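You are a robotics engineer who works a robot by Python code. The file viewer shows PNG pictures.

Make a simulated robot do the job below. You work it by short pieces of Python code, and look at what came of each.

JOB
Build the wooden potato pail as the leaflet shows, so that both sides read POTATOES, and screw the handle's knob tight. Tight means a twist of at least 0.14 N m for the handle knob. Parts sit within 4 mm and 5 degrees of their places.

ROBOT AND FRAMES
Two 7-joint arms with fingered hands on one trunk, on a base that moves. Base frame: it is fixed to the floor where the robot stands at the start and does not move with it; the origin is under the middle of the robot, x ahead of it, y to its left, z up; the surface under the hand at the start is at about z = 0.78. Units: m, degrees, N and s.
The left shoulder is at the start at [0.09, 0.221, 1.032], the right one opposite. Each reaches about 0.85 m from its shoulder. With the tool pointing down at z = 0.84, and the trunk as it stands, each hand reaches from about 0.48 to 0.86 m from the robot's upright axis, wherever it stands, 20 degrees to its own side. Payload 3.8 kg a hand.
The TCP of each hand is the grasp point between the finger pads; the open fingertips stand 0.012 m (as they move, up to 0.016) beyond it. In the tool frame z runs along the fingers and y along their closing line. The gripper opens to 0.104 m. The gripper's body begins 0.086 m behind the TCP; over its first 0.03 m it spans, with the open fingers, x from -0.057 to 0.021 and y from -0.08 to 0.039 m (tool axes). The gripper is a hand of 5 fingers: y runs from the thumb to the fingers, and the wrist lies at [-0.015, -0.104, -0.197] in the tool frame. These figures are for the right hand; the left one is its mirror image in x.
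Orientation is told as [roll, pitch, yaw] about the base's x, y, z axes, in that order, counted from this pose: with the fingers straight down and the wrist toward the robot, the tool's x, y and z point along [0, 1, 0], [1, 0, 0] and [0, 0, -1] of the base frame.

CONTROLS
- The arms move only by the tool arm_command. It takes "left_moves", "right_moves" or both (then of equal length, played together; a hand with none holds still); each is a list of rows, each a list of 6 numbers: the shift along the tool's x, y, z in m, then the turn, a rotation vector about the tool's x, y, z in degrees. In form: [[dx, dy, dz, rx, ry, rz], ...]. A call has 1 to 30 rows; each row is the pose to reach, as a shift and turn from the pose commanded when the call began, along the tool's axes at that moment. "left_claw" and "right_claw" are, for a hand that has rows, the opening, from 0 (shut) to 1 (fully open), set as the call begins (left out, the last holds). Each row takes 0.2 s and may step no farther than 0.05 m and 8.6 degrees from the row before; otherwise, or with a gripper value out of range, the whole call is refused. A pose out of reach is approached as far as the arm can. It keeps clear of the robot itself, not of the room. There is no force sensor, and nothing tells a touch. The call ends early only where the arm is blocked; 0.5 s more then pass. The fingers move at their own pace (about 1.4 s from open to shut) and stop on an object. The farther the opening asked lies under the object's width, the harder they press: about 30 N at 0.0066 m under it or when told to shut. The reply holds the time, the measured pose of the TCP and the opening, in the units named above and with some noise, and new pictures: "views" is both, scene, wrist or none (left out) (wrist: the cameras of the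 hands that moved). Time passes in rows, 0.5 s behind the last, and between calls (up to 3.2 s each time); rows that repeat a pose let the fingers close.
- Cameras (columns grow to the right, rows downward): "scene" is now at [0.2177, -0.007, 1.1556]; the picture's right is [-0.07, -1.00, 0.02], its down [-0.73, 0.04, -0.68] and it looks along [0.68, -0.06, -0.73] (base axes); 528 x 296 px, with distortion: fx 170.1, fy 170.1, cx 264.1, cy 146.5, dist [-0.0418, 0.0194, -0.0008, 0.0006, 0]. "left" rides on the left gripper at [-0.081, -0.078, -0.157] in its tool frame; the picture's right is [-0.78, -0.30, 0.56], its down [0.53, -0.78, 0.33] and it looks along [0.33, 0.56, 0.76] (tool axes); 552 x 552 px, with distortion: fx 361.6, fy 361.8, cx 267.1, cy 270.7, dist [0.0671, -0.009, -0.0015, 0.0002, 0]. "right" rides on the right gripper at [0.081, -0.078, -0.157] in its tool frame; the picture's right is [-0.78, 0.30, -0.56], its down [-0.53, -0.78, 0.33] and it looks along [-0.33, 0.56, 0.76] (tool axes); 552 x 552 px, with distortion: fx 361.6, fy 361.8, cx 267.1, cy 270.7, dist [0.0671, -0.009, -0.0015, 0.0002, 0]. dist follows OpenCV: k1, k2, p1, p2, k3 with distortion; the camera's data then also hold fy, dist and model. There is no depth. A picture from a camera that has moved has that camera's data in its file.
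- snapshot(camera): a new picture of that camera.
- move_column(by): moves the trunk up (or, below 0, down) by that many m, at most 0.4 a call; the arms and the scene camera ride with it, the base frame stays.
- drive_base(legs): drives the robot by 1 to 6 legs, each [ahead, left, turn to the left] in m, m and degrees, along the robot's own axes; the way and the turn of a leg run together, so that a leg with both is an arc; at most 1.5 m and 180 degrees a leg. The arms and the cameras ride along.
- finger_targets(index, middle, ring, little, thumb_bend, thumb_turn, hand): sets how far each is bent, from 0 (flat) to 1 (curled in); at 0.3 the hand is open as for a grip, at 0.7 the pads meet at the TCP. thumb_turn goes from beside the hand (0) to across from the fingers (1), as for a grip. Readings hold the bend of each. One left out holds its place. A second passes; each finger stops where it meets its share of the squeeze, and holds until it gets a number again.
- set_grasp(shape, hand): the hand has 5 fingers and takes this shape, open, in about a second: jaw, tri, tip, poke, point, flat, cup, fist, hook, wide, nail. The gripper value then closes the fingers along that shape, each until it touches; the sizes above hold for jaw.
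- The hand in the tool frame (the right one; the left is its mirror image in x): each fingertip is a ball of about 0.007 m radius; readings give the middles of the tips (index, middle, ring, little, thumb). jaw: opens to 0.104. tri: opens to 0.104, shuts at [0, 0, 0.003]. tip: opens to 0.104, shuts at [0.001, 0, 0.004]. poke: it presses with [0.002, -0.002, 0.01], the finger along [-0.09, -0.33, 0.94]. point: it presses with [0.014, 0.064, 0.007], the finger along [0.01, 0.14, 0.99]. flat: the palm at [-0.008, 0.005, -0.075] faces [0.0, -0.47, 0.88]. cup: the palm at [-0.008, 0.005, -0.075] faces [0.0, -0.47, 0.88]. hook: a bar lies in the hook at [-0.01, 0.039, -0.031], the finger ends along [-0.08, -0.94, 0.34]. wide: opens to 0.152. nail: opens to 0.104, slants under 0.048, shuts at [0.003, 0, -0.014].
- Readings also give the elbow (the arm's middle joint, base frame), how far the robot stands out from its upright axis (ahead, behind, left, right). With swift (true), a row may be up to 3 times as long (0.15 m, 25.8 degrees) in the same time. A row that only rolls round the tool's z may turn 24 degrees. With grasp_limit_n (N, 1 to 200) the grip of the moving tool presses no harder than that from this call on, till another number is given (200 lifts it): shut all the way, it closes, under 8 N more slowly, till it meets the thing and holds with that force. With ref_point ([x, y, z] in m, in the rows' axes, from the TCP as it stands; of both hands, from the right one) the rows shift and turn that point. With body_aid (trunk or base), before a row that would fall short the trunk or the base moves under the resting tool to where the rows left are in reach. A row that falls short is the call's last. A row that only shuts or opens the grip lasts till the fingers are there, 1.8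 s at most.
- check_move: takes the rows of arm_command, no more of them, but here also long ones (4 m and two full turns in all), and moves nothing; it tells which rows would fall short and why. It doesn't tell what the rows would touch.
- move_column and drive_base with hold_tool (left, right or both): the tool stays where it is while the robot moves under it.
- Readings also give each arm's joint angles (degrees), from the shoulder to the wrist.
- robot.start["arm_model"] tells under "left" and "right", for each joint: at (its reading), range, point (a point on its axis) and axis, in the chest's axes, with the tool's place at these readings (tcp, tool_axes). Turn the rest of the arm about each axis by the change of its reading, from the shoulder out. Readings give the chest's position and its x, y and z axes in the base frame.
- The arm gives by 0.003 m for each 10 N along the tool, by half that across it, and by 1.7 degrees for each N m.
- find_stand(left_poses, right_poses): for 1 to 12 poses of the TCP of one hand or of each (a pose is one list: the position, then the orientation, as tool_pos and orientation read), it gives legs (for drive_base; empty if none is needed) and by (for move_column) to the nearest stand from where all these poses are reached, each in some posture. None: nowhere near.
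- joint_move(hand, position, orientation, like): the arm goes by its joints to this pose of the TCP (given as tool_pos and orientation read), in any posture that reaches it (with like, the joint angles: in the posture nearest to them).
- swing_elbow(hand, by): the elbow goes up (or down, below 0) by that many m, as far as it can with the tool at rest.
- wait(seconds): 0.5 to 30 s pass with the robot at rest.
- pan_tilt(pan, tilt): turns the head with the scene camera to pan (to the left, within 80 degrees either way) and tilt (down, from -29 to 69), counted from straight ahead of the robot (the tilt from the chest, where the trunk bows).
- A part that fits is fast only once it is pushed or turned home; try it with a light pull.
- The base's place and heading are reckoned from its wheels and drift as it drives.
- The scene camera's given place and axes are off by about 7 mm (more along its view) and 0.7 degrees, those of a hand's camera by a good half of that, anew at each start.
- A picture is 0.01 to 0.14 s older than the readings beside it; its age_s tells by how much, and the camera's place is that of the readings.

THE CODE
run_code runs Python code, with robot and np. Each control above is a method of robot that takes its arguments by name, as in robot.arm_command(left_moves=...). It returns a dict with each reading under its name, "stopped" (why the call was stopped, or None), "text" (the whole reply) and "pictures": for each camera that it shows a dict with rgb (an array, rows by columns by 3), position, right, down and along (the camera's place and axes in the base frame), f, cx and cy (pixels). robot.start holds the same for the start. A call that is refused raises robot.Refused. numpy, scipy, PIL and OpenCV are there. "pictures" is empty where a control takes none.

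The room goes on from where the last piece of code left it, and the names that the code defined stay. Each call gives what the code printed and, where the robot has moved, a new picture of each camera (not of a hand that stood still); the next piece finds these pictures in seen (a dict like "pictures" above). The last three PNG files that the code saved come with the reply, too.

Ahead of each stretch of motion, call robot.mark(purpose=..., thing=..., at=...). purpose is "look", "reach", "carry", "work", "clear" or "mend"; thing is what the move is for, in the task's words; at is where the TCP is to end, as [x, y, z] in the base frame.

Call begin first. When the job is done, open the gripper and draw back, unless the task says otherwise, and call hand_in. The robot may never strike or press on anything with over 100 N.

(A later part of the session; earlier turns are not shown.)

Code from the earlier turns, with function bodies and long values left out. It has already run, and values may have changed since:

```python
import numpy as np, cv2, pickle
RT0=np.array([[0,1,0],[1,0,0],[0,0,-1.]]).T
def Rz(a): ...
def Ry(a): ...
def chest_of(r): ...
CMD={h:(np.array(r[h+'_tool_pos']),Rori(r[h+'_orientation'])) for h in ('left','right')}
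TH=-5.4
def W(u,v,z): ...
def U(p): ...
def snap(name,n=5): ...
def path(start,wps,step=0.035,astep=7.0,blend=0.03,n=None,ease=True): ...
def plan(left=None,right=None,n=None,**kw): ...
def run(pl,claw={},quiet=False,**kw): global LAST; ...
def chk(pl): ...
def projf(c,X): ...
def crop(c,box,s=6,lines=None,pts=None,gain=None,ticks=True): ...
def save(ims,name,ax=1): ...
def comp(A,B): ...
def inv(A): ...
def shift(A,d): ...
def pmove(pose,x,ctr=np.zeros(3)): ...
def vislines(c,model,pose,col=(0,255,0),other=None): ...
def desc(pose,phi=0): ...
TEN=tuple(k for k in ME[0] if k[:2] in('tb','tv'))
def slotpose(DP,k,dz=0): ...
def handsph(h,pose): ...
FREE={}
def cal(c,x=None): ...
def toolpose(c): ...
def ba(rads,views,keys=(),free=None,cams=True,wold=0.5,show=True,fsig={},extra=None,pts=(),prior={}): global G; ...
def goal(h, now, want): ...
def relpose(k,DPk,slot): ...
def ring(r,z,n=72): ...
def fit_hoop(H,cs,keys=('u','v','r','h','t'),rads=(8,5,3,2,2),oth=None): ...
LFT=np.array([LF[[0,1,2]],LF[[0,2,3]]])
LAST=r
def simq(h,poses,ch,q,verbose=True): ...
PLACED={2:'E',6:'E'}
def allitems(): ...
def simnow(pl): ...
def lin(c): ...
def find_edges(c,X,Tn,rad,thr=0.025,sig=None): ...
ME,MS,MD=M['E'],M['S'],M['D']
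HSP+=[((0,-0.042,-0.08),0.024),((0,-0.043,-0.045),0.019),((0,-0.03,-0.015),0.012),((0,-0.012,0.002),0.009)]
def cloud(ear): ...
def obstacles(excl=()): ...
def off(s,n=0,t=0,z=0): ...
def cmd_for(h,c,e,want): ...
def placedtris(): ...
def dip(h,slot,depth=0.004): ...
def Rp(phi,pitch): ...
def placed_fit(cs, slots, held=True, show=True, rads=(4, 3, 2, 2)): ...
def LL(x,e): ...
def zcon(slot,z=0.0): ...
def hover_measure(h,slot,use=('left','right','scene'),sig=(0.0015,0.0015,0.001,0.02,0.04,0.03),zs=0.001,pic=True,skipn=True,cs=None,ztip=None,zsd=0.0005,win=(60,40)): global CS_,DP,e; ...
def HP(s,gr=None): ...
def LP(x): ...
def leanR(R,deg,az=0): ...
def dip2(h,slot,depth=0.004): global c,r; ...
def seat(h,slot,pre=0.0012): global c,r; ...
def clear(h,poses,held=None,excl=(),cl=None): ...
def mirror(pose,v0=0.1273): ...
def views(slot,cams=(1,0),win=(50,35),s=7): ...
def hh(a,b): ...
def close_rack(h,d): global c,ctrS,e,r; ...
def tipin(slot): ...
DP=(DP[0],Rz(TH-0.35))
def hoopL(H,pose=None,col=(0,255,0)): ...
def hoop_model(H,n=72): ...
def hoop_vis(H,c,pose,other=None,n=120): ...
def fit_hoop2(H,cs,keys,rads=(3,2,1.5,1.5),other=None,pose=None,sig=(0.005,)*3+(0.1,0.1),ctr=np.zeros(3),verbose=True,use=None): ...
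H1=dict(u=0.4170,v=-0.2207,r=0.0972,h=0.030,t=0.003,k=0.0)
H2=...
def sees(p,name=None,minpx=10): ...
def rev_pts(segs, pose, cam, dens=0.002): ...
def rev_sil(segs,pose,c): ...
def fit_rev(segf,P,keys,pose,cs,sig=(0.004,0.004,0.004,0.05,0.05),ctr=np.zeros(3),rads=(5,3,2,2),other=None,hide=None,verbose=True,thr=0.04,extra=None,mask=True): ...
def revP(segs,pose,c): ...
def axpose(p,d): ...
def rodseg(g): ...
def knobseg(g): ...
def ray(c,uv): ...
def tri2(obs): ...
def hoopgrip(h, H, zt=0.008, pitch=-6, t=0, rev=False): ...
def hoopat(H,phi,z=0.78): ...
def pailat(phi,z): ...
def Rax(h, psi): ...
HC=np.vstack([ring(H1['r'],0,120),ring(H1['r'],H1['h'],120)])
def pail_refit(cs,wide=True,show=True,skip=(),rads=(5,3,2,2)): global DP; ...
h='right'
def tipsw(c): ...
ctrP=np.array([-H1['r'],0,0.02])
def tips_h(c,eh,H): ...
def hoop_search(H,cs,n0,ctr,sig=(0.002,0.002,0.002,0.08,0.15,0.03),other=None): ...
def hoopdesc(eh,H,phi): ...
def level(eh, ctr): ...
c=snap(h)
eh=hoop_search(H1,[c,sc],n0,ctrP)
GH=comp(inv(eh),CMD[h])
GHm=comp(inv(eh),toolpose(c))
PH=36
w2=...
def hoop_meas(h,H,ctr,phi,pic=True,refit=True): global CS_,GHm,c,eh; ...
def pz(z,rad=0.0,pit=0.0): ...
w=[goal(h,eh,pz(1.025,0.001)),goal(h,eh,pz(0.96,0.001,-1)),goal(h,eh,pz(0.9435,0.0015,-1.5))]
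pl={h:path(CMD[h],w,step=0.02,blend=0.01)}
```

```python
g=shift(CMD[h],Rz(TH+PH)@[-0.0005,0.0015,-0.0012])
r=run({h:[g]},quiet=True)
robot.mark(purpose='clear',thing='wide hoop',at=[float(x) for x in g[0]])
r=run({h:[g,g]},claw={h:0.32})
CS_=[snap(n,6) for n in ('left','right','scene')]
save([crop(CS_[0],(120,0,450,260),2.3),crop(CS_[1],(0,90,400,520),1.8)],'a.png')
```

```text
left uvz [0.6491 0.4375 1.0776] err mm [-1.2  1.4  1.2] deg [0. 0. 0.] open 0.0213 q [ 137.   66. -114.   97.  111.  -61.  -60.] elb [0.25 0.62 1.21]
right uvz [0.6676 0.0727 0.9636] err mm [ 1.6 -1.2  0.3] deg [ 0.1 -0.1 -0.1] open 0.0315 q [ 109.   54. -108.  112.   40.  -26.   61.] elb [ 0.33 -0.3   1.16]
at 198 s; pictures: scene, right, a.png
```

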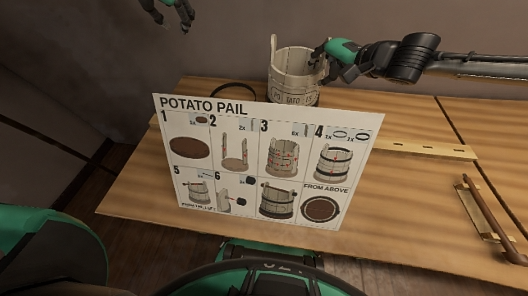

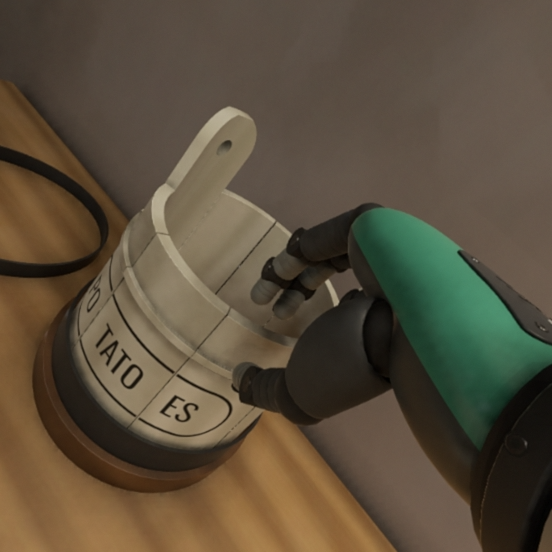

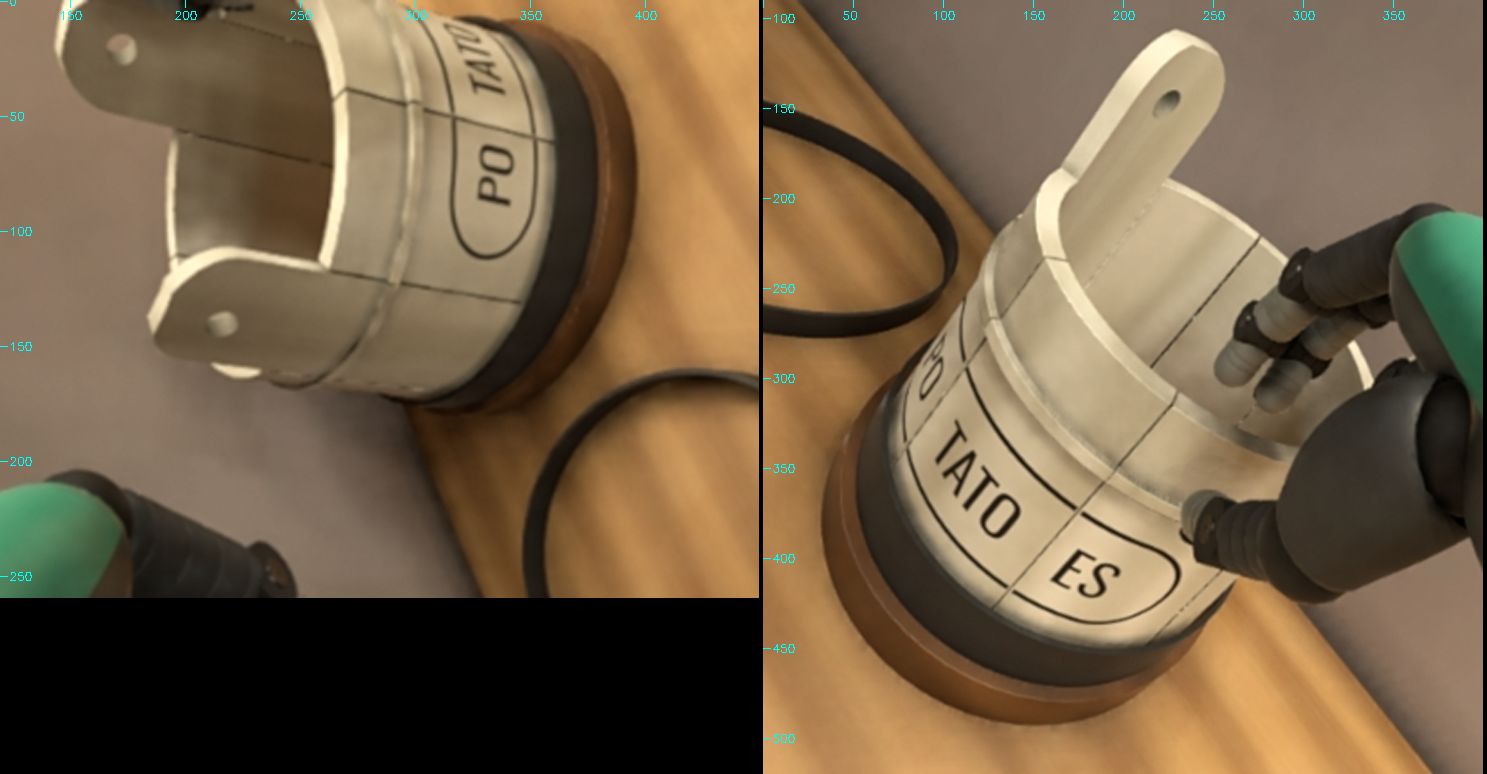

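```python
LOW=('ob','ib','b-','b+')
pail_refit(CS_,wide=False,rads=(3,2,2),skip=LOW);CS_=[cal(x) for x in CS_]
oth=np.vstack([placedtris(),LFT])
_,e1=fit_hoop2(H1,CS_,(),rads=(3,2,1.5),pose=pailat(0,0.8048),sig=(0.002,0.002,0.003,0.03,0.03),other=oth)
print(hoopdesc(e1,H1,0),U(e1[0]-DP[0])*1e3)
ims=[]
for x,bx in zip(CS_[:2],((260,0,420,200),(10,270,290,510))):ims.append(crop(x,bx,3.6 if x['name']=='left' else 3,vislines(x,hoop_model(H1),pailat(0,0.8048),other=oth)))
save(ims,'a.png')
def placed_fit(cs,slots,held=False,show=True,rads=(4,3,2,2),skip=LOW):
    it=[('D','D1',tuple(k for k in MD[0] if k!='rim'))];pr={}
    for s,m in PLACED.items():
        if s in slots:
            k='p%d'%s;FREE[k]=slotpose(DP,s);it.append((m,k,TEN+('hi',)+skip));pr[k]=(slotpose(DP,s),np.array([0.0005,0.0005,0.0007,0.01,0.05,0.015]),np.zeros(3))
        else: it.append((m,('slot','D1',s),TEN+('hi',)+skip))
    FREE['D1']=DP
    ba(rads,[(x,it) for x in cs],free=list(pr),cams=False,prior=pr,show=False)
    for s in slots:relpose('p%d'%s,DP,s)
placed_fit(CS_,list(range(8)))
```

```text
[('l', 205, 0.36, 1.1), ('r', 206, 0.33, 1.2), ('s', 207, 0.43, 0.2)]
D1 uvz [0.7459 0.1306 0.8049] rot(n,t,z) [-0.  -0.   0.5] sd [0.4 0.4 0.2] [0.  0.  0.1]
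{} sd [0.2 0.2 0.4 3.9 4.1] [149, 134, 54]
uvz [0.7472 0.1309 0.8046] rot(n,t,z) [ 0.1 -0.2 -0. ] low z 0.8041 high z 0.8050 [ 1.2394  0.2423 -0.3222]
p0 tip in slot frame mm [  0.1  -0.  -12. ] shoulder [0.1 0.  0.2] rot [-0.1 -0.   0.1]
p1 tip in slot frame mm [ -0.1   0.5 -11.3] shoulder [-0.1  0.5  0.9] rot [-0.2  0.1 -0.9]
p2 tip in slot frame mm [  0.2  -0.2 -12.1] shoulder [ 0.3 -0.1  0. ] rot [-0.6  0.4  0.9]
p3 tip in slot frame mm [ -0.1  -0.  -11.3] shoulder [ 0.  -0.1  0.9] rot [0.2 0.5 0.2]
p4 tip in slot frame mm [  0.1  -0.3 -12.2] shoulder [ 0.1 -0.3 -0. ] rot [ 0.2 -0.  -0.1]
p5 tip in slot frame mm [ -0.2   0.1 -12.2] shoulder [-0.2  0.1 -0. ] rot [-0.   0.1  0.2]
p6 tip in slot frame mm [  0.5  -0.4 -11.8] shoulder [ 0.5 -0.3  0.4] rot [-0.5 -0.2 -0.9]
p7 tip in slot frame mm [  0.3  -0.1 -12. ] shoulder [ 0.3 -0.1  0.1] rot [ 0.1 -0.1 -0. ]
at 198 s; pictures: a.png
```

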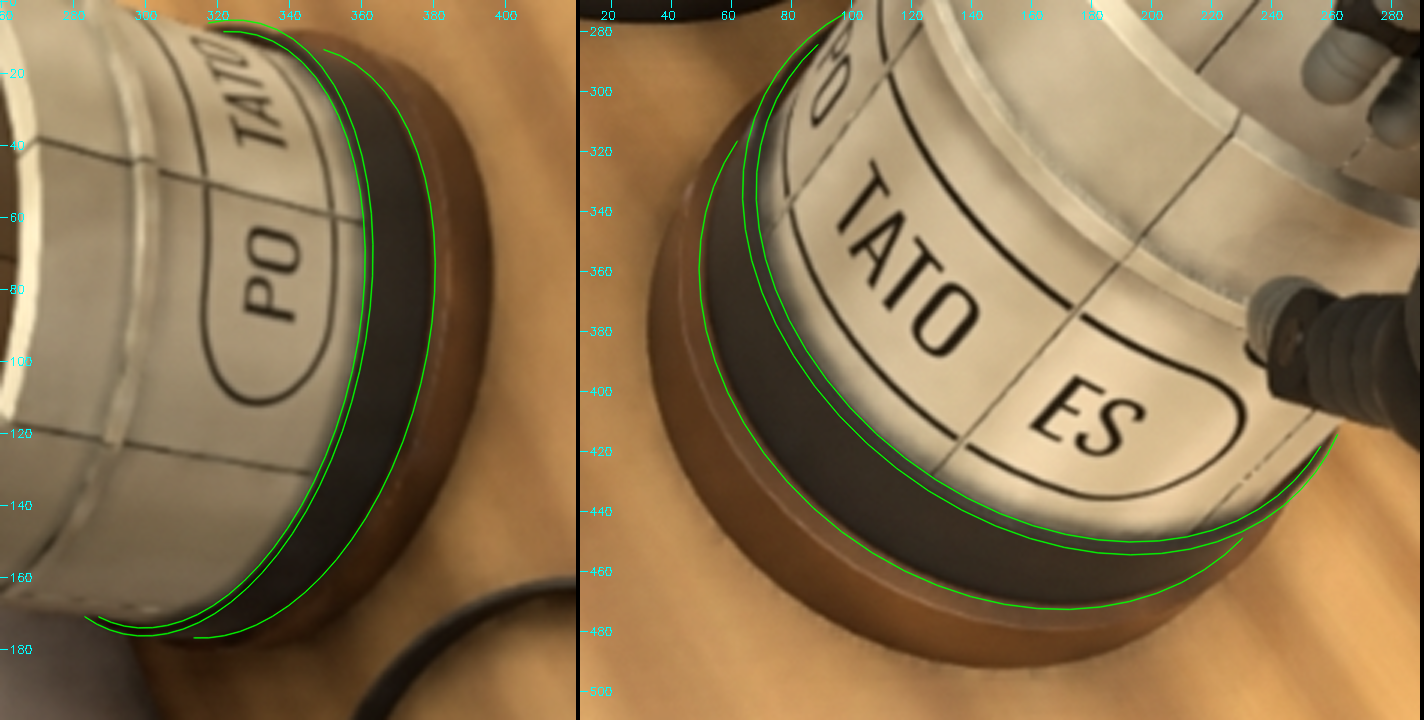

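```python
H2n=fit_hoop(H2,[CS_[0],CS_[1]],keys=('u','v'),rads=(3,2,2),oth=placedtris());H2.update(u=H2n['u'],v=H2n['v'])
def hoopgrip2(h,H,z,pitch): return np.array([-H['r'],0,z]),Ry(pitch)@RT0
gS=hoopgrip2('left',H2,0.0135,-12)
pR=(W(0.63,-0.19,1.06),mirror(CMD['left'])[1])
gR=CMD['right']
wR=[shift(gR,Rz(TH+PH)@[-0.012,0,0.025]),(W(0.615,0.02,1.03),gR[1]),pR]
for ph_ in (-45,-55):
    pk=comp(hoopat(H2,ph_),gS);print(desc(pk))
    wL=[shift(pk,[0,0,0.09]),shift(pk,[0,0,0.03]),pk]
    pl=plan(left=wL,right=wR,blend=0.02);q=simnow(pl);clear('right',pl['right']);clear('left',pl['left'])
    HC2=np.vstack([ring(H2['r'],0,120),ring(H2['r'],H2['h'],120)])
    g2=hoopgrip2('left',H2,0.0135,-24)
    w2=[shift(pk,[0,0,0.03]),comp(hoopat(H2,ph_,0.87),g2),comp((W(0.73,0.35,1.03),Rz(TH+ph_+5)),g2),comp((W(0.74,0.27,1.07),Rz(TH-38)),g2),comp(pailat(-36,1.05),g2),comp(pailat(-36,0.951),g2)]
    p2=path(pk,w2,blend=0.02,step=0.028);simq('left',p2,chest_of(LAST),q['left']);clear('left',p2,g2,cl=HC2)
```

```text
{'u': 0.7266, 'v': 0.3628, 'r': 0.0916, 'h': 0.0172, 't': 0.003, 'k': 0.0} 0.21 349
uvz [0.6619 0.4276 0.7935] rot(n,t,z) [168.   0.  45.]
left 14 err 0.0001 q [96, 63, -114, 83, 141, -25, -63] elbow [0.28 0.61 1.11] arm clr (0.111, 11) hand clr (0.052, 6) margin (23, 5, 13)
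right 14 err 0.0002 q [136, 74, -113, 101, 108, -63, -63] elbow [ 0.23 -0.35  1.19] arm clr (0.058, 0) hand clr (0.041, 0) margin (21, 4, 3)
 hand mm [20, 44, 69, 90, 99, 110, 123, 137, 153, 168, 183, 199, 212, 218] wall 0.171
 hand mm [198, 192, 187, 184, 183, 182, 181, 181, 181, 181, 179, 178, 177, 177] wall 0.156
left 23 err 0.0002 q [118, 45, -117, 108, 44, -24, 63] elbow [0.35 0.55 1.19] arm clr (0.047, 22) hand clr (0.045, 5) margin (17, 5, 3)
 hand mm [178, 181, 185, 188, 187, 186, 184, 182, 182, 176, 158, 141, 123, 103, 84, 68, 55, 53, 44, 30, 16, 5, 1] wall 0.156
 part mm [56, 49, 49, 50, 49, 48, 47, 46, 45, 37, 22, 28, 45, 61, 75, 57, 34, 23, 9, 6, 5, 4, 4]
uvz [0.6741 0.4378 0.7935] rot(n,t,z) [168.   0.  35.]
left 14 err 0.0001 q [93, 58, -110, 70, 151, -39, -80] elbow [0.31 0.59 1.1 ] arm clr (0.125, 12) hand clr (0.076, 5) margin (13, 5, 13)
right 14 err 0.0002 q [136, 74, -113, 101, 108, -63, -63] elbow [ 0.23 -0.35  1.19] arm clr (0.058, 0) hand clr (0.041, 0) margin (21, 4, 3)
 hand mm [20, 44, 69, 90, 99, 110, 123, 137, 153, 168, 183, 199, 212, 218] wall 0.171
 hand mm [198, 193, 189, 187, 186, 186, 186, 186, 187, 187, 186, 185, 184, 183] wall 0.141
left 23 err 0.0002 q [120, 44, -120, 108, 43, -23, 66] elbow [0.35 0.55 1.2 ] arm clr (0.049, 22) hand clr (0.046, 22) margin (7, 5, 3)
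 hand mm [184, 187, 192, 195, 194, 193, 191, 190, 189, 181, 161, 143, 126, 106, 86, 70, 56, 52, 45, 31, 16, 5, 1] wall 0.141
 part mm [57, 49, 49, 49, 49, 48, 47, 46, 45, 35, 21, 27, 43, 59, 74, 59, 36, 23, 10, 6, 5, 4, 4]
at 198 s; pictures: none, as the robot has not moved
```

```python
h='left';PS=-50
pk=comp(hoopat(H2,PS),gS)
wL=[shift(pk,[0,0,0.09]),shift(pk,[0,0,0.03]),pk]
pl=plan(left=wL,right=wR,blend=0.02);simnow(pl);chk(pl)
robot.mark(purpose='reach',thing='narrow hoop',at=[float(x) for x in pk[0]])
r=run(pl,claw={'left':0.17})
c=snap(h);H2n,po=fit_hoop2(H2,[c],('u','v','h'),rads=(8,5,3,2))
tw=tipsw(c);print('tip r-rmid',((np.linalg.norm((tw-po[0])[:,:2],axis=1)-H2['r'])*1e3).round(1),'z',((tw[:,2]-0.78)*1e3).round(1))
save([crop(c,(100,60,500,460),2.2,hoopL(H2n))],'a.png')
```

```text
left 14 err 0.0001 q [94, 61, -112, 77, 147, -32, -73] elbow [0.29 0.6  1.11] arm clr (0.121, 11) hand clr (0.064, 6) margin (17, 5, 13)
right 14 err 0.0002 q [136, 74, -113, 101, 108, -63, -63] elbow [ 0.23 -0.35  1.19] arm clr (0.058, 0) hand clr (0.041, 0) margin (21, 4, 3)
every row is in reach
left uvz [0.6647 0.4351 0.7958] err mm [-3.   2.1  2.3] deg [0.2 0.2 0.2] open 0.018 q [  92.   62. -108.   78.  143.  -33.  -70.] elb [0.29 0.6  1.1 ]
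right uvz [ 0.6296 -0.1897  1.0609] err mm [-0.4  0.3  0.9] deg [-0.  -0.1 -0.1] open 0.0316 q [ 133.   75. -110.  101.  108.  -64.  -63.] elb [ 0.23 -0.35  1.18]
{'u': 0.725, 'v': 0.3616, 'h': 0.0179} sd [0.1 0.2 0.2] [209]
tip r-rmid [-13.3 -13.3  18.9] z [14.  15.   8.5]
at 201 s; pictures: scene, right, left, a.png
```

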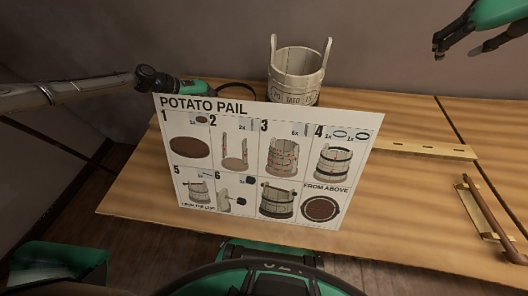

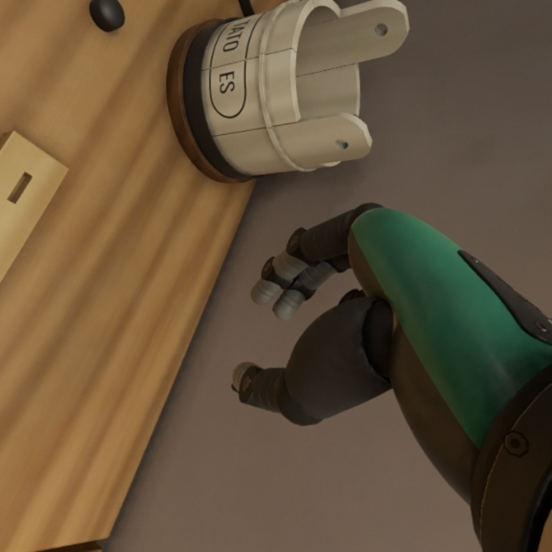

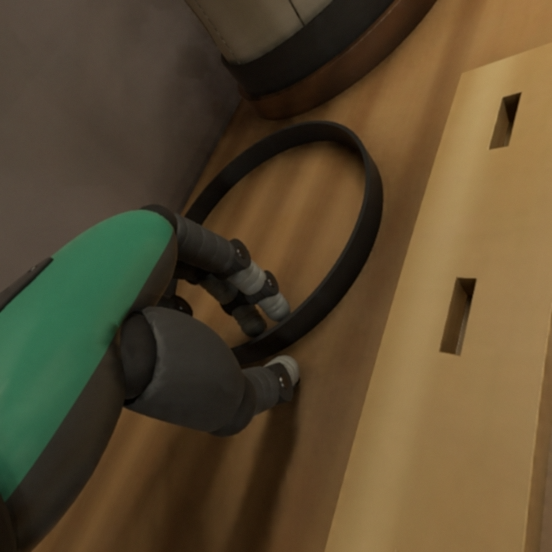

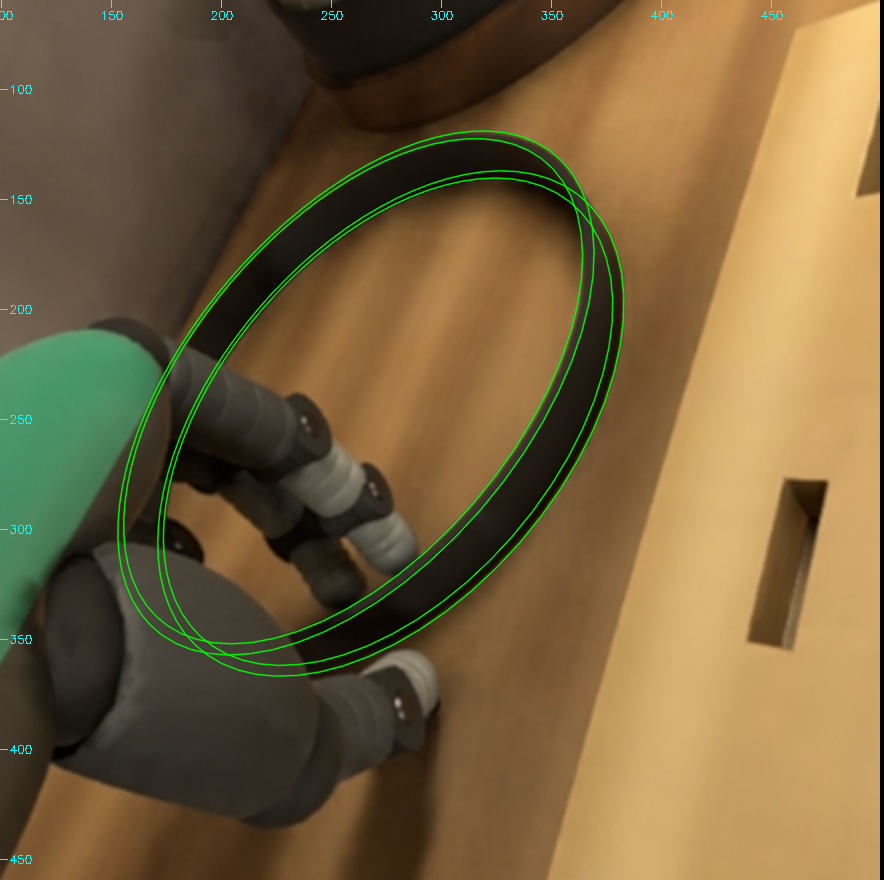

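```python
H2.update(u=H2n['u'],v=H2n['v'],h=0.0178)
g0=shift(CMD[h],Rz(TH+PS)@[0.0028,0,-0.001]);g=shift(g0,[0,0,-0.0013])
r=run({h:[g0,g,g,g]},claw={h:0},grasp_limit_n=30)
c=snap(h);ctrQ=np.array([-H2['r'],0,0.009])
_,eh=fit_hoop2(H2,[c],(),rads=(5,3,2),pose=hoopat(H2,PS),ctr=ctrQ,sig=(0.002,0.002,0.0007,0.02,0.02))
print(desc(eh,PS),tips_h(c,eh,H2));GHm=comp(inv(eh),toolpose(c));print(r['left_fingertips'])
robot.mark(purpose='carry',thing='narrow hoop',at=[float(x) for x in comp(pailat(-36,0.951),gS)[0]])
g=CMD[h];rows=[(g[0]+[0,0,z],leanR(g[1],-a,PS)) for z,a in ((0.004,1),(0.013,4),(0.028,8),(0.042,11),(0.05,12))]
r=run({h:rows})
c=snap(h);n0=pmove(comp(toolpose(c),inv(GHm)),np.r_[0,0,0,0,0.2,0],ctrQ)
eh=hoop_search(H2,[c],n0,ctrQ);GHm=comp(inv(eh),toolpose(c))
print(hoopdesc(eh,H2,PS),tips_h(c,eh,H2));print(r['left_fingertips'],r['left_bend'])
save([crop(c,(130,90,430,390),2.5,hoopL(H2,eh)),crop(c,(210,270,320,390),6.25,gain=3.5)],'a.png')
```

```text
left uvz [0.6673 0.4335 0.7936] err mm [-2.3  2.7  2.4] deg [0.2 0.2 0.2] open 0.0008 q [  91.   61. -108.   78.  143.  -32.  -70.] elb [0.29 0.61 1.1 ]
right uvz [ 0.6299 -0.1896  1.0606] err mm [-0.1  0.4  0.6] deg [-0.  -0.1 -0.1] open 0.0316 q [ 133.   75. -110.  101.  108.  -64.  -63.] elb [ 0.23 -0.35  1.18]
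{} sd [0.5 0.1 0.5 2.4 1.9] [197]
uvz [0.7249 0.3645 0.7798] rot(n,t,z) [0.1 0.1 0. ] tips r [-5.  -6.7  4.3] z [10.3 11.   9.2]
[[-0.0102, 0.0025, 0.0034], [0.0083, 0.0041, 0.0029], [0.025, -0.0066, -0.0573], [0.0365, -0.0077, -0.063], [-0.0003, -0.0074, 0.0024]]
left uvz [0.6678 0.4331 0.8416] err mm [-1.7  2.3  0.4] deg [0.1 0.3 0. ] open 0.0003 q [ 78.  68. -86.  82. 148. -35. -78.] elb [0.26 0.63 1.08]
right uvz [ 0.6306 -0.1908  1.0606] err mm [ 0.6 -0.8  0.6] deg [-0.  -0.1 -0.1] open 0.0316 q [ 134.   75. -110.  101.  108.  -64.  -63.] elb [ 0.23 -0.35  1.18]
{} sd [0.9 0.1 0.8 2.1 2.5] [196]
uvz [0.7247 0.362  0.8311] rot(n,t,z) [ 0.4 -1.6 -0.1] low z 0.8285 high z 0.8337 tips r [-4.9 -5.8  6.1] z [11.3 11.1 10.2]
[[-0.0089, 0.0034, 0.0043], [0.0093, 0.0046, 0.0048], [0.0248, -0.0058, -0.0654], [0.0369, -0.0044, -0.0698], [-0.0001, -0.0075, 0.001]] [0.71, 0.71, 1.0, 1.0, 0.68, 1.0]
at 204 s; pictures: scene, left, a.png
```

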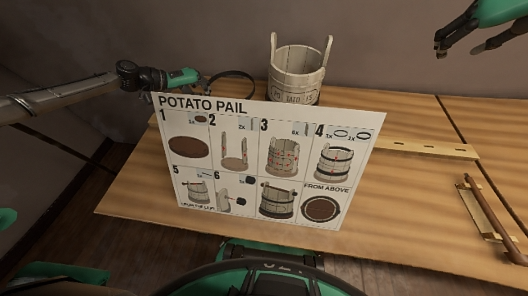

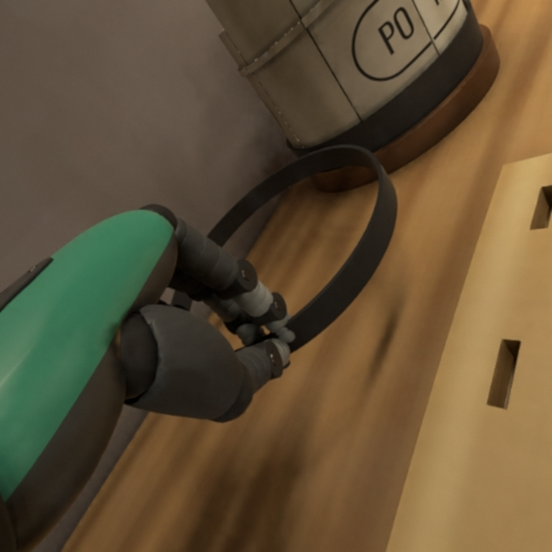

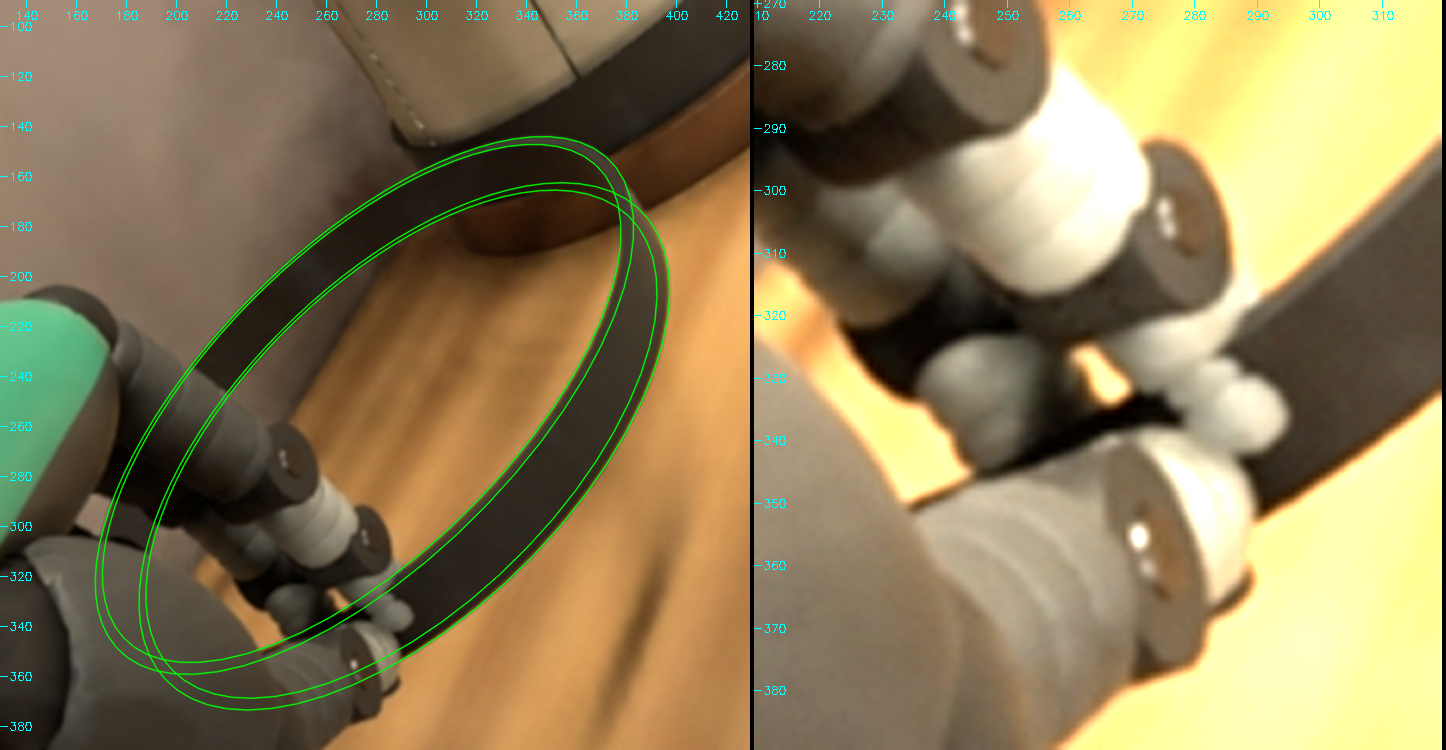

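```python
GH=comp(inv(eh),CMD[h]);PH=-36
w2=[comp(x,GH) for x in ((W(0.725,0.365,0.92),Rz(TH+PS)),(W(0.73,0.355,1.045),Rz(TH-44)),(W(0.74,0.27,1.075),Rz(TH-38)),(pailat(PH,1.065)[0]+Rz(TH)@[0,0.025,0],Rz(TH+PH)),pailat(PH,1.046))]
pl={h:path(CMD[h],w2,blend=0.02,step=0.028)};simnow(pl);clear(h,pl[h],GH,cl=HC2)
robot.mark(purpose='carry',thing='narrow hoop',at=[float(x) for x in w2[-1][0]])
r=run(pl)
def hoop_meas(h,H,ctr,phi,pic=True,refit=True):
    global CS_,eh,GHm,c
    CS_=[snap(n,6) for n in ('left','right','scene')]
    if refit:pail_refit(CS_,wide=False,rads=(3,2,2),skip=LOW+(('ot','it','t-','t+') if refit==2 else ()));CS_=[cal(x) for x in CS_]
    c=[x for x in CS_ if x['name']==h][0];n0=comp(toolpose(c),inv(GHm));oth=np.vstack([placedtris(),LFT])
    eh=hoop_search(H,CS_,n0,ctr,sig=(0.0015,0.0015,0.0015,0.04,0.05,0.02),other=oth);GHm=comp(inv(eh),toolpose(c))
    print(hoopdesc(eh,H,phi),tips_h(c,eh,H));print('centre off (radial,tang) mm',(Rz(TH+phi).T@(eh[0]-DP[0])*1e3).round(1),'tip z',tipsw(c)[:,2].round(4))
    if pic:
        L=lambda x:vislines(x,hoop_model(H),eh,other=oth)+LP(x);ims=[]
        for x in CS_[:2]:
            m=projf(x,eh[0]);ims.append(crop(x,(max(m[0]-150,0),max(m[1]-150,0),max(m[0]-150,0)+300,max(m[1]-150,0)+300),2.5,L(x)))
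        save(ims,'a.png')
hoop_meas(h,H2,ctrQ,PH)
```

```text
left 19 err 0.0001 q [116, 47, -98, 105, 71, -37, 36] elbow [0.34 0.56 1.19] arm clr (0.11, 18) hand clr (0.075, 3) margin (18, 5, 0)
 hand mm [189, 191, 193, 194, 192, 190, 190, 189, 184, 165, 147, 128, 109, 90, 75, 63, 55, 50, 48] wall 0.152
 part mm [49, 51, 53, 54, 53, 52, 51, 50, 45, 33, 35, 46, 61, 76, 70, 50, 34, 23, 19]
left uvz [0.6751 0.1857 1.0603] err mm [-0.8  1.9  1.8] deg [ 0.1  0.2 -0.2] open 0.0003 q [114.  48. -96. 105.  72. -39.  35.] elb [0.34 0.56 1.18]
right uvz [ 0.6303 -0.1907  1.0603] err mm [ 0.3 -0.7  0.3] deg [-0.1 -0.1 -0.1] open 0.0316 q [ 134.   75. -110.  101.  108.  -64.  -63.] elb [ 0.23 -0.35  1.18]
[('l', 211, 0.36, 1.1), ('r', 212, 0.38, 2.1), ('s', 213, 0.33, 0.6)]
D1 uvz [0.7454 0.1303 0.8048] rot(n,t,z) [-0.  -0.   0.6] sd [0.4 0.4 0.2] [0.  0.  0.1]
{} sd [0.2 0.1 0.2 1.  1.1] [205, 239, 203]
uvz [0.7443 0.1304 1.0465] rot(n,t,z) [-0.   0.3 -0.3] low z 1.0461 high z 1.0470 tips r [-6.3 -6.4  3.8] z [10.1 10.9  9.3]
centre off (radial,tang) mm [ -0.9  -0.6 241.7] tip z [1.0571 1.0579 1.0563]
at 209 s; pictures: scene, left, a.png
```

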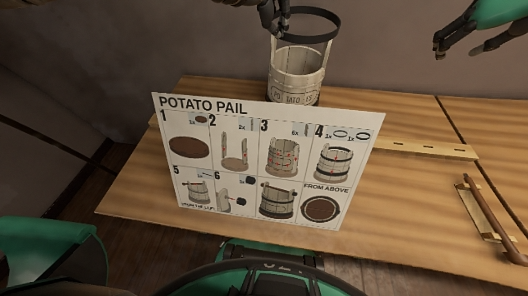

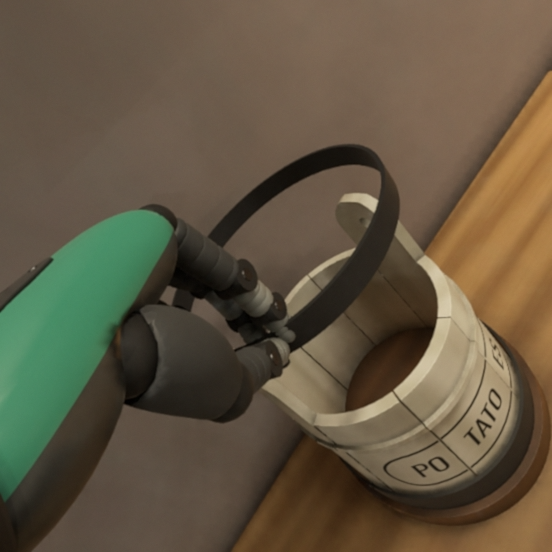

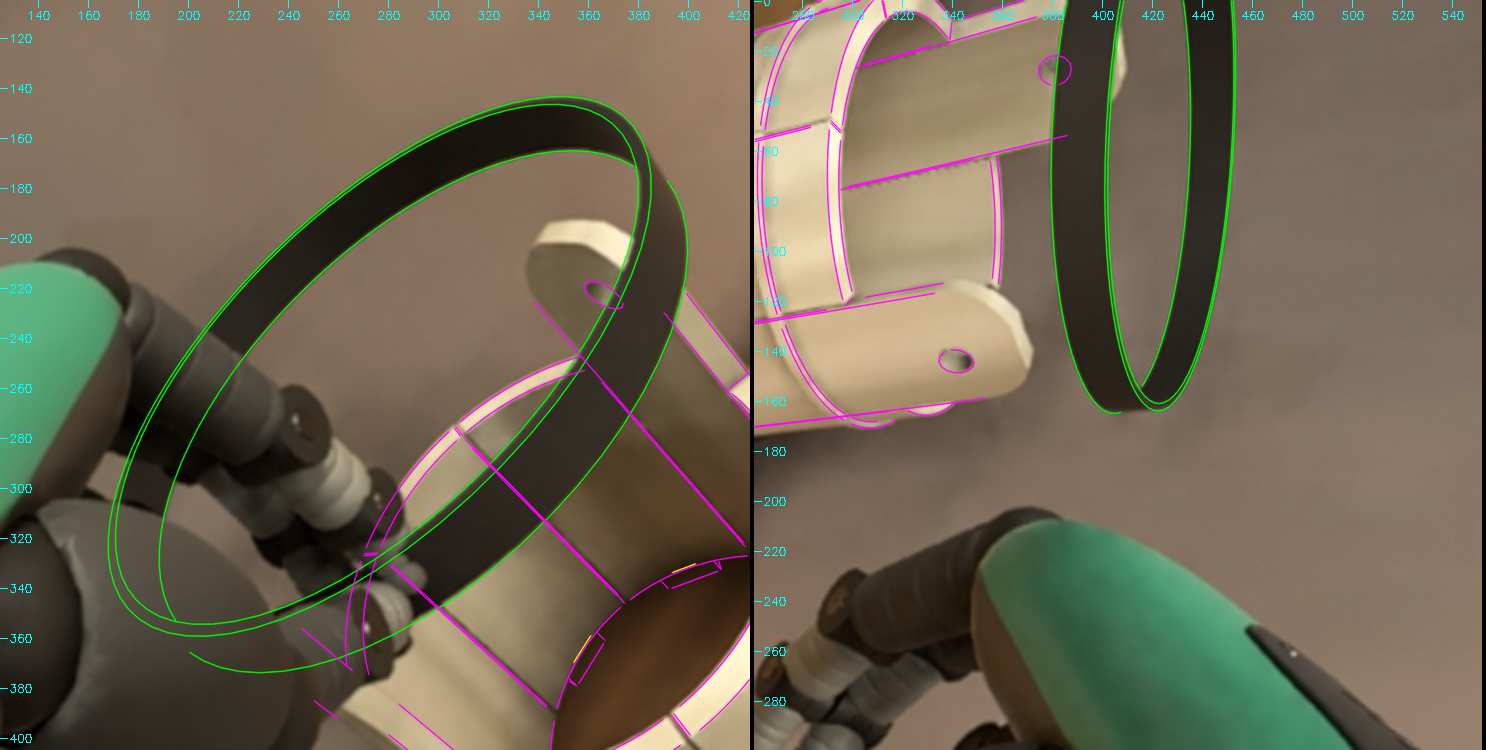

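```python
def pz(z,rad=0.0,pit=0.0,ctr=None):
    p=pailat(PH,z);p=(p[0]+p[1]@[rad,0,0],p[1]);return pmove(p,np.r_[0,0,0,0,np.radians(pit),0],ctrQ)
w=[goal(h,eh,pz(1.025,0.0)),goal(h,eh,pz(0.965,0.0005,1)),goal(h,eh,pz(0.9525,0.0006,2))]
pl={h:path(CMD[h],w,step=0.018,blend=0.008)};simnow(pl);clear(h,pl[h],comp(inv(eh),CMD[h]),cl=HC2)
robot.mark(purpose='carry',thing='narrow hoop',at=[float(x) for x in w[-1][0]])
r=run(pl)
hoop_meas(h,H2,ctrQ,PH,refit=2)
```

```text
left 7 err 0.0 q [104, 46, -100, 105, 56, -33, 44] elbow [0.35 0.55 1.15] arm clr (0.042, 6) hand clr (0.059, 6) margin (38, 4, 0)
 hand mm [41, 32, 24, 14, 2, -3, -4] wall 0.15
 part mm [11, 7, 6, 5, 4, 4, 4]
left uvz [0.6757 0.1841 0.9655] err mm [-1.5  1.2  1.7] deg [-0.2 -0.1  0. ] open 0.0003 q [ 105.   47. -100.  106.   56.  -33.   44.] elb [0.35 0.56 1.15]
right uvz [ 0.6302 -0.1909  1.0604] err mm [ 0.2 -0.9  0.4] deg [-0.  -0.1 -0.1] open 0.0316 q [ 134.   75. -110.  101.  108.  -64.  -63.] elb [ 0.23 -0.36  1.18]
[('l', 214, 0.49, 1.5), ('r', 215, 0.45, 1.1), ('s', 216, 0.54, 0.4)]
D1 uvz [0.745  0.13   0.8048] rot(n,t,z) [-0.  -0.   0.4] sd [0.4 0.4 0.2] [0.  0.  0.1]
{} sd [0.2 0.1 0.2 1.9 1.7] [134, 178, 152]
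uvz [0.7459 0.1304 0.9502] rot(n,t,z) [-0.   1.5  0.4] low z 0.9479 high z 0.9526 tips r [-7.3 -7.7  2.7] z [9.1 9.9 8.3]
centre off (radial,tang) mm [  0.5   0.9 145.4] tip z [0.9615 0.9622 0.9609]
at 210 s; pictures: scene, left, a.png
```

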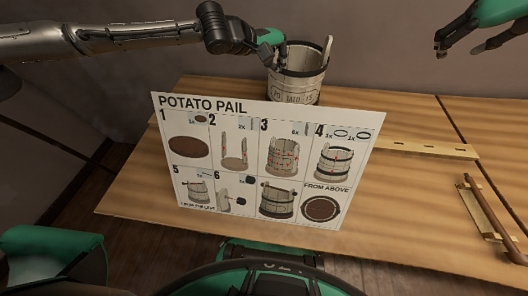

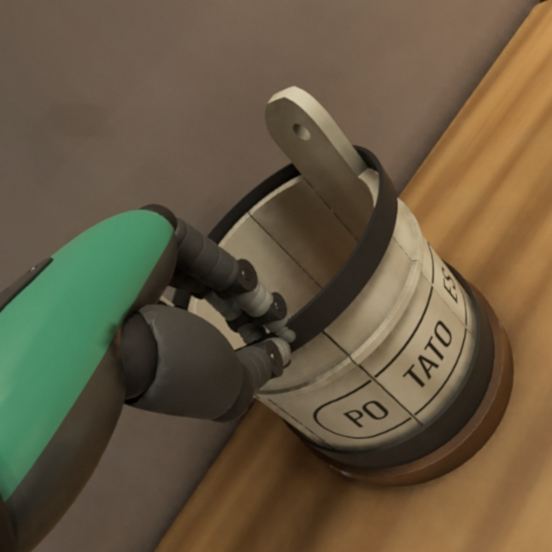

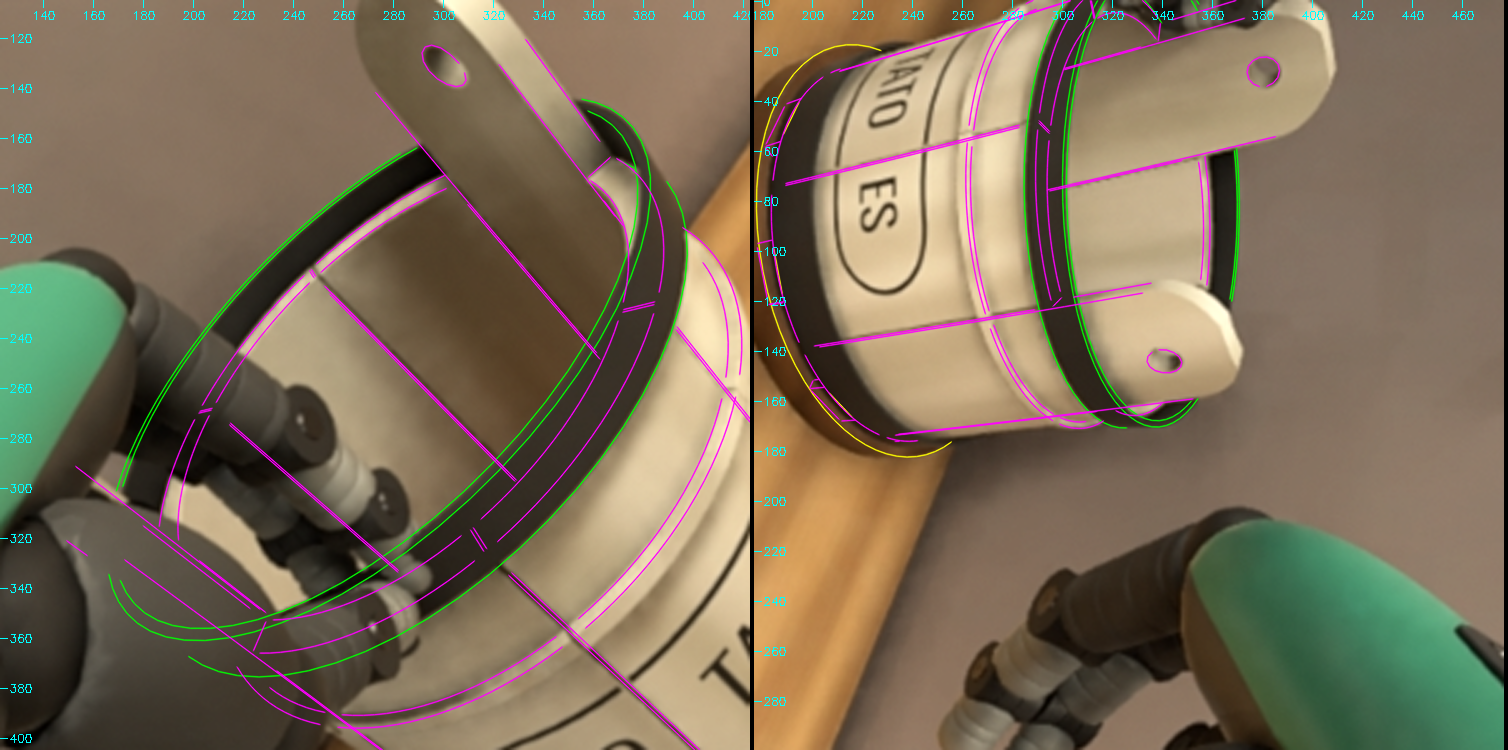

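```python
T_=obstacles();C_,rr_=handsph(h,toolpose(c));d_=T_.query(C_)[0]-rr_
for i in np.argsort(d_)[:5]:print(HSP[i],round(d_[i]*1e3,1),U(C_[i]).round(3))
p_,R_=toolpose(c);ft=p_+np.array(LAST['left_fingertips'])@R_.T;print(U(ft).round(3),(T_.query(ft)[0]*1e3).round(1))
placed_fit(CS_,[2,6],skip=LOW+('ot','it'))
x=cal(CS_[2]);y=cal(CS_[1]);save([crop(x,(245,25,345,110),8),crop(y,(290,0,430,110),6.2)],'a.png')
```

```text
((-0.046, 0.026, -0.038), 0.01) -3.6 [0.711 0.215 1.009]
((0, -0.012, 0.002), 0.009) 2.7 [0.666 0.189 0.958]
((-0.009, 0.01, 0.003), 0.0075) 3.8 [0.689 0.184 0.965]
((0.009, 0.01, 0.003), 0.0075) 4.0 [0.678 0.17  0.965]
((-0.028, 0.026, -0.038), 0.01) 4.8 [0.7   0.2   1.009]
[[0.674 0.173 0.962]
 [0.684 0.186 0.962]
 [0.668 0.22  1.024]
 [0.672 0.23  1.029]
 [0.67  0.186 0.961]] [ 8.9  9.8 48.7 50.6  9.4]
p2 tip in slot frame mm [  0.2  -0.2 -12. ] shoulder [ 0.1 -0.1  0.1] rot [-0.3 -0.1 -0.4]
p6 tip in slot frame mm [ -0.1  -0.1 -12.1] shoulder [-0.1 -0.1 -0. ] rot [-0.1  0.2  0.6]
at 210 s; pictures: a.png
```

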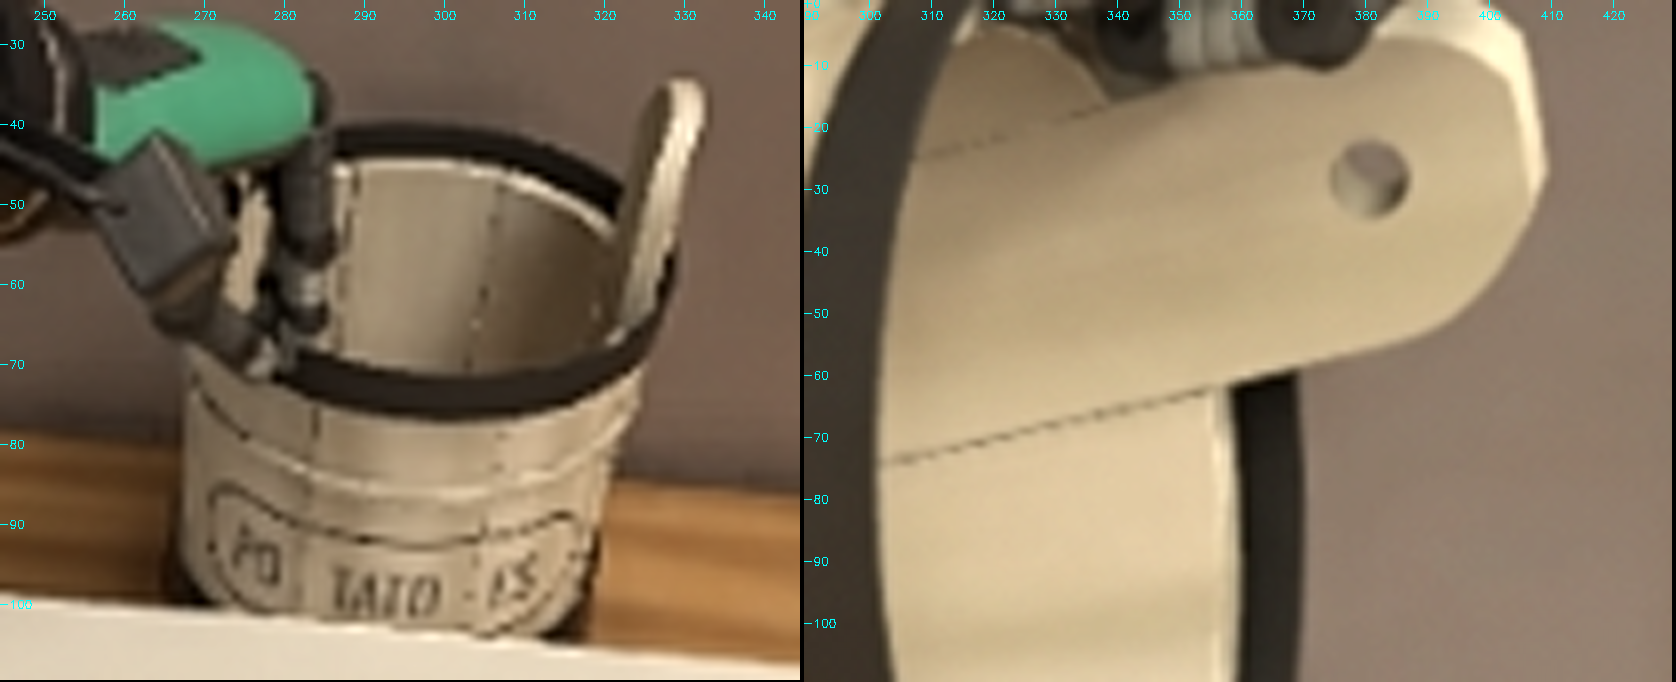

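```python
g=CMD[h];Rr=Rz(TH+PH)
rows=[g,shift(g,Rr@[-0.003,-0.001,0.002]),shift(g,Rr@[-0.01,-0.002,0.008])]
robot.mark(purpose='clear',thing='narrow hoop',at=[float(x) for x in rows[-1][0]])
r=run({h:rows},claw={h:0.3})
CS_=[snap(n,6) for n in ('left','right','scene')]
SK=LOW+('ro','ri')
pail_refit(CS_,wide=False,rads=(3,2,2),skip=SK);CS_=[cal(x) for x in CS_];oth=np.vstack([placedtris(),LFT])
eh=hoop_search(H2,CS_,pailat(PH,0.9222),np.zeros(3),sig=(0.001,0.001,0.004,0.04,0.04,0.001),other=oth)
print(hoopdesc(eh,H2,PH),U(eh[0]-DP[0])*1e3)
save([crop(x,bx,2.6,vislines(x,hoop_model(H2),pailat(0,0.9222),other=oth)) for x,bx in zip(CS_[:2],((230,130,510,430),(160,0,420,200)))],'a.png')
```

```text
left uvz [0.6654 0.1883 0.9735] err mm [-2.5  1.1  1.7] deg [-0.2 -0.1  0.2] open 0.0311 q [106.  49. -99. 108.  57. -34.  44.] elb [0.34 0.56 1.15]
right uvz [ 0.6305 -0.1909  1.0614] err mm [ 0.5 -0.9  1.4] deg [-0.  -0.1 -0.1] open 0.0316 q [ 134.   75. -110.  101.  108.  -64.  -63.] elb [ 0.23 -0.36  1.18]
[('l', 217, 0.44, 1.3), ('r', 218, 0.46, 1.2), ('s', 219, 0.34, 0.3)]
D1 uvz [0.7451 0.1297 0.8048] rot(n,t,z) [-0.  -0.   0.5] sd [0.4 0.4 0.2] [0.  0.  0.1]
{} sd [0.3 0.2 0.4 4.9 4.4] [90, 138, 120]
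uvz [0.7434 0.1302 0.9232] rot(n,t,z) [ 0.4  0.1 -0. ] low z 0.9225 high z 0.9238 [ -1.6498   0.5045 118.3206]
at 212 s; pictures: scene, left, a.png
```

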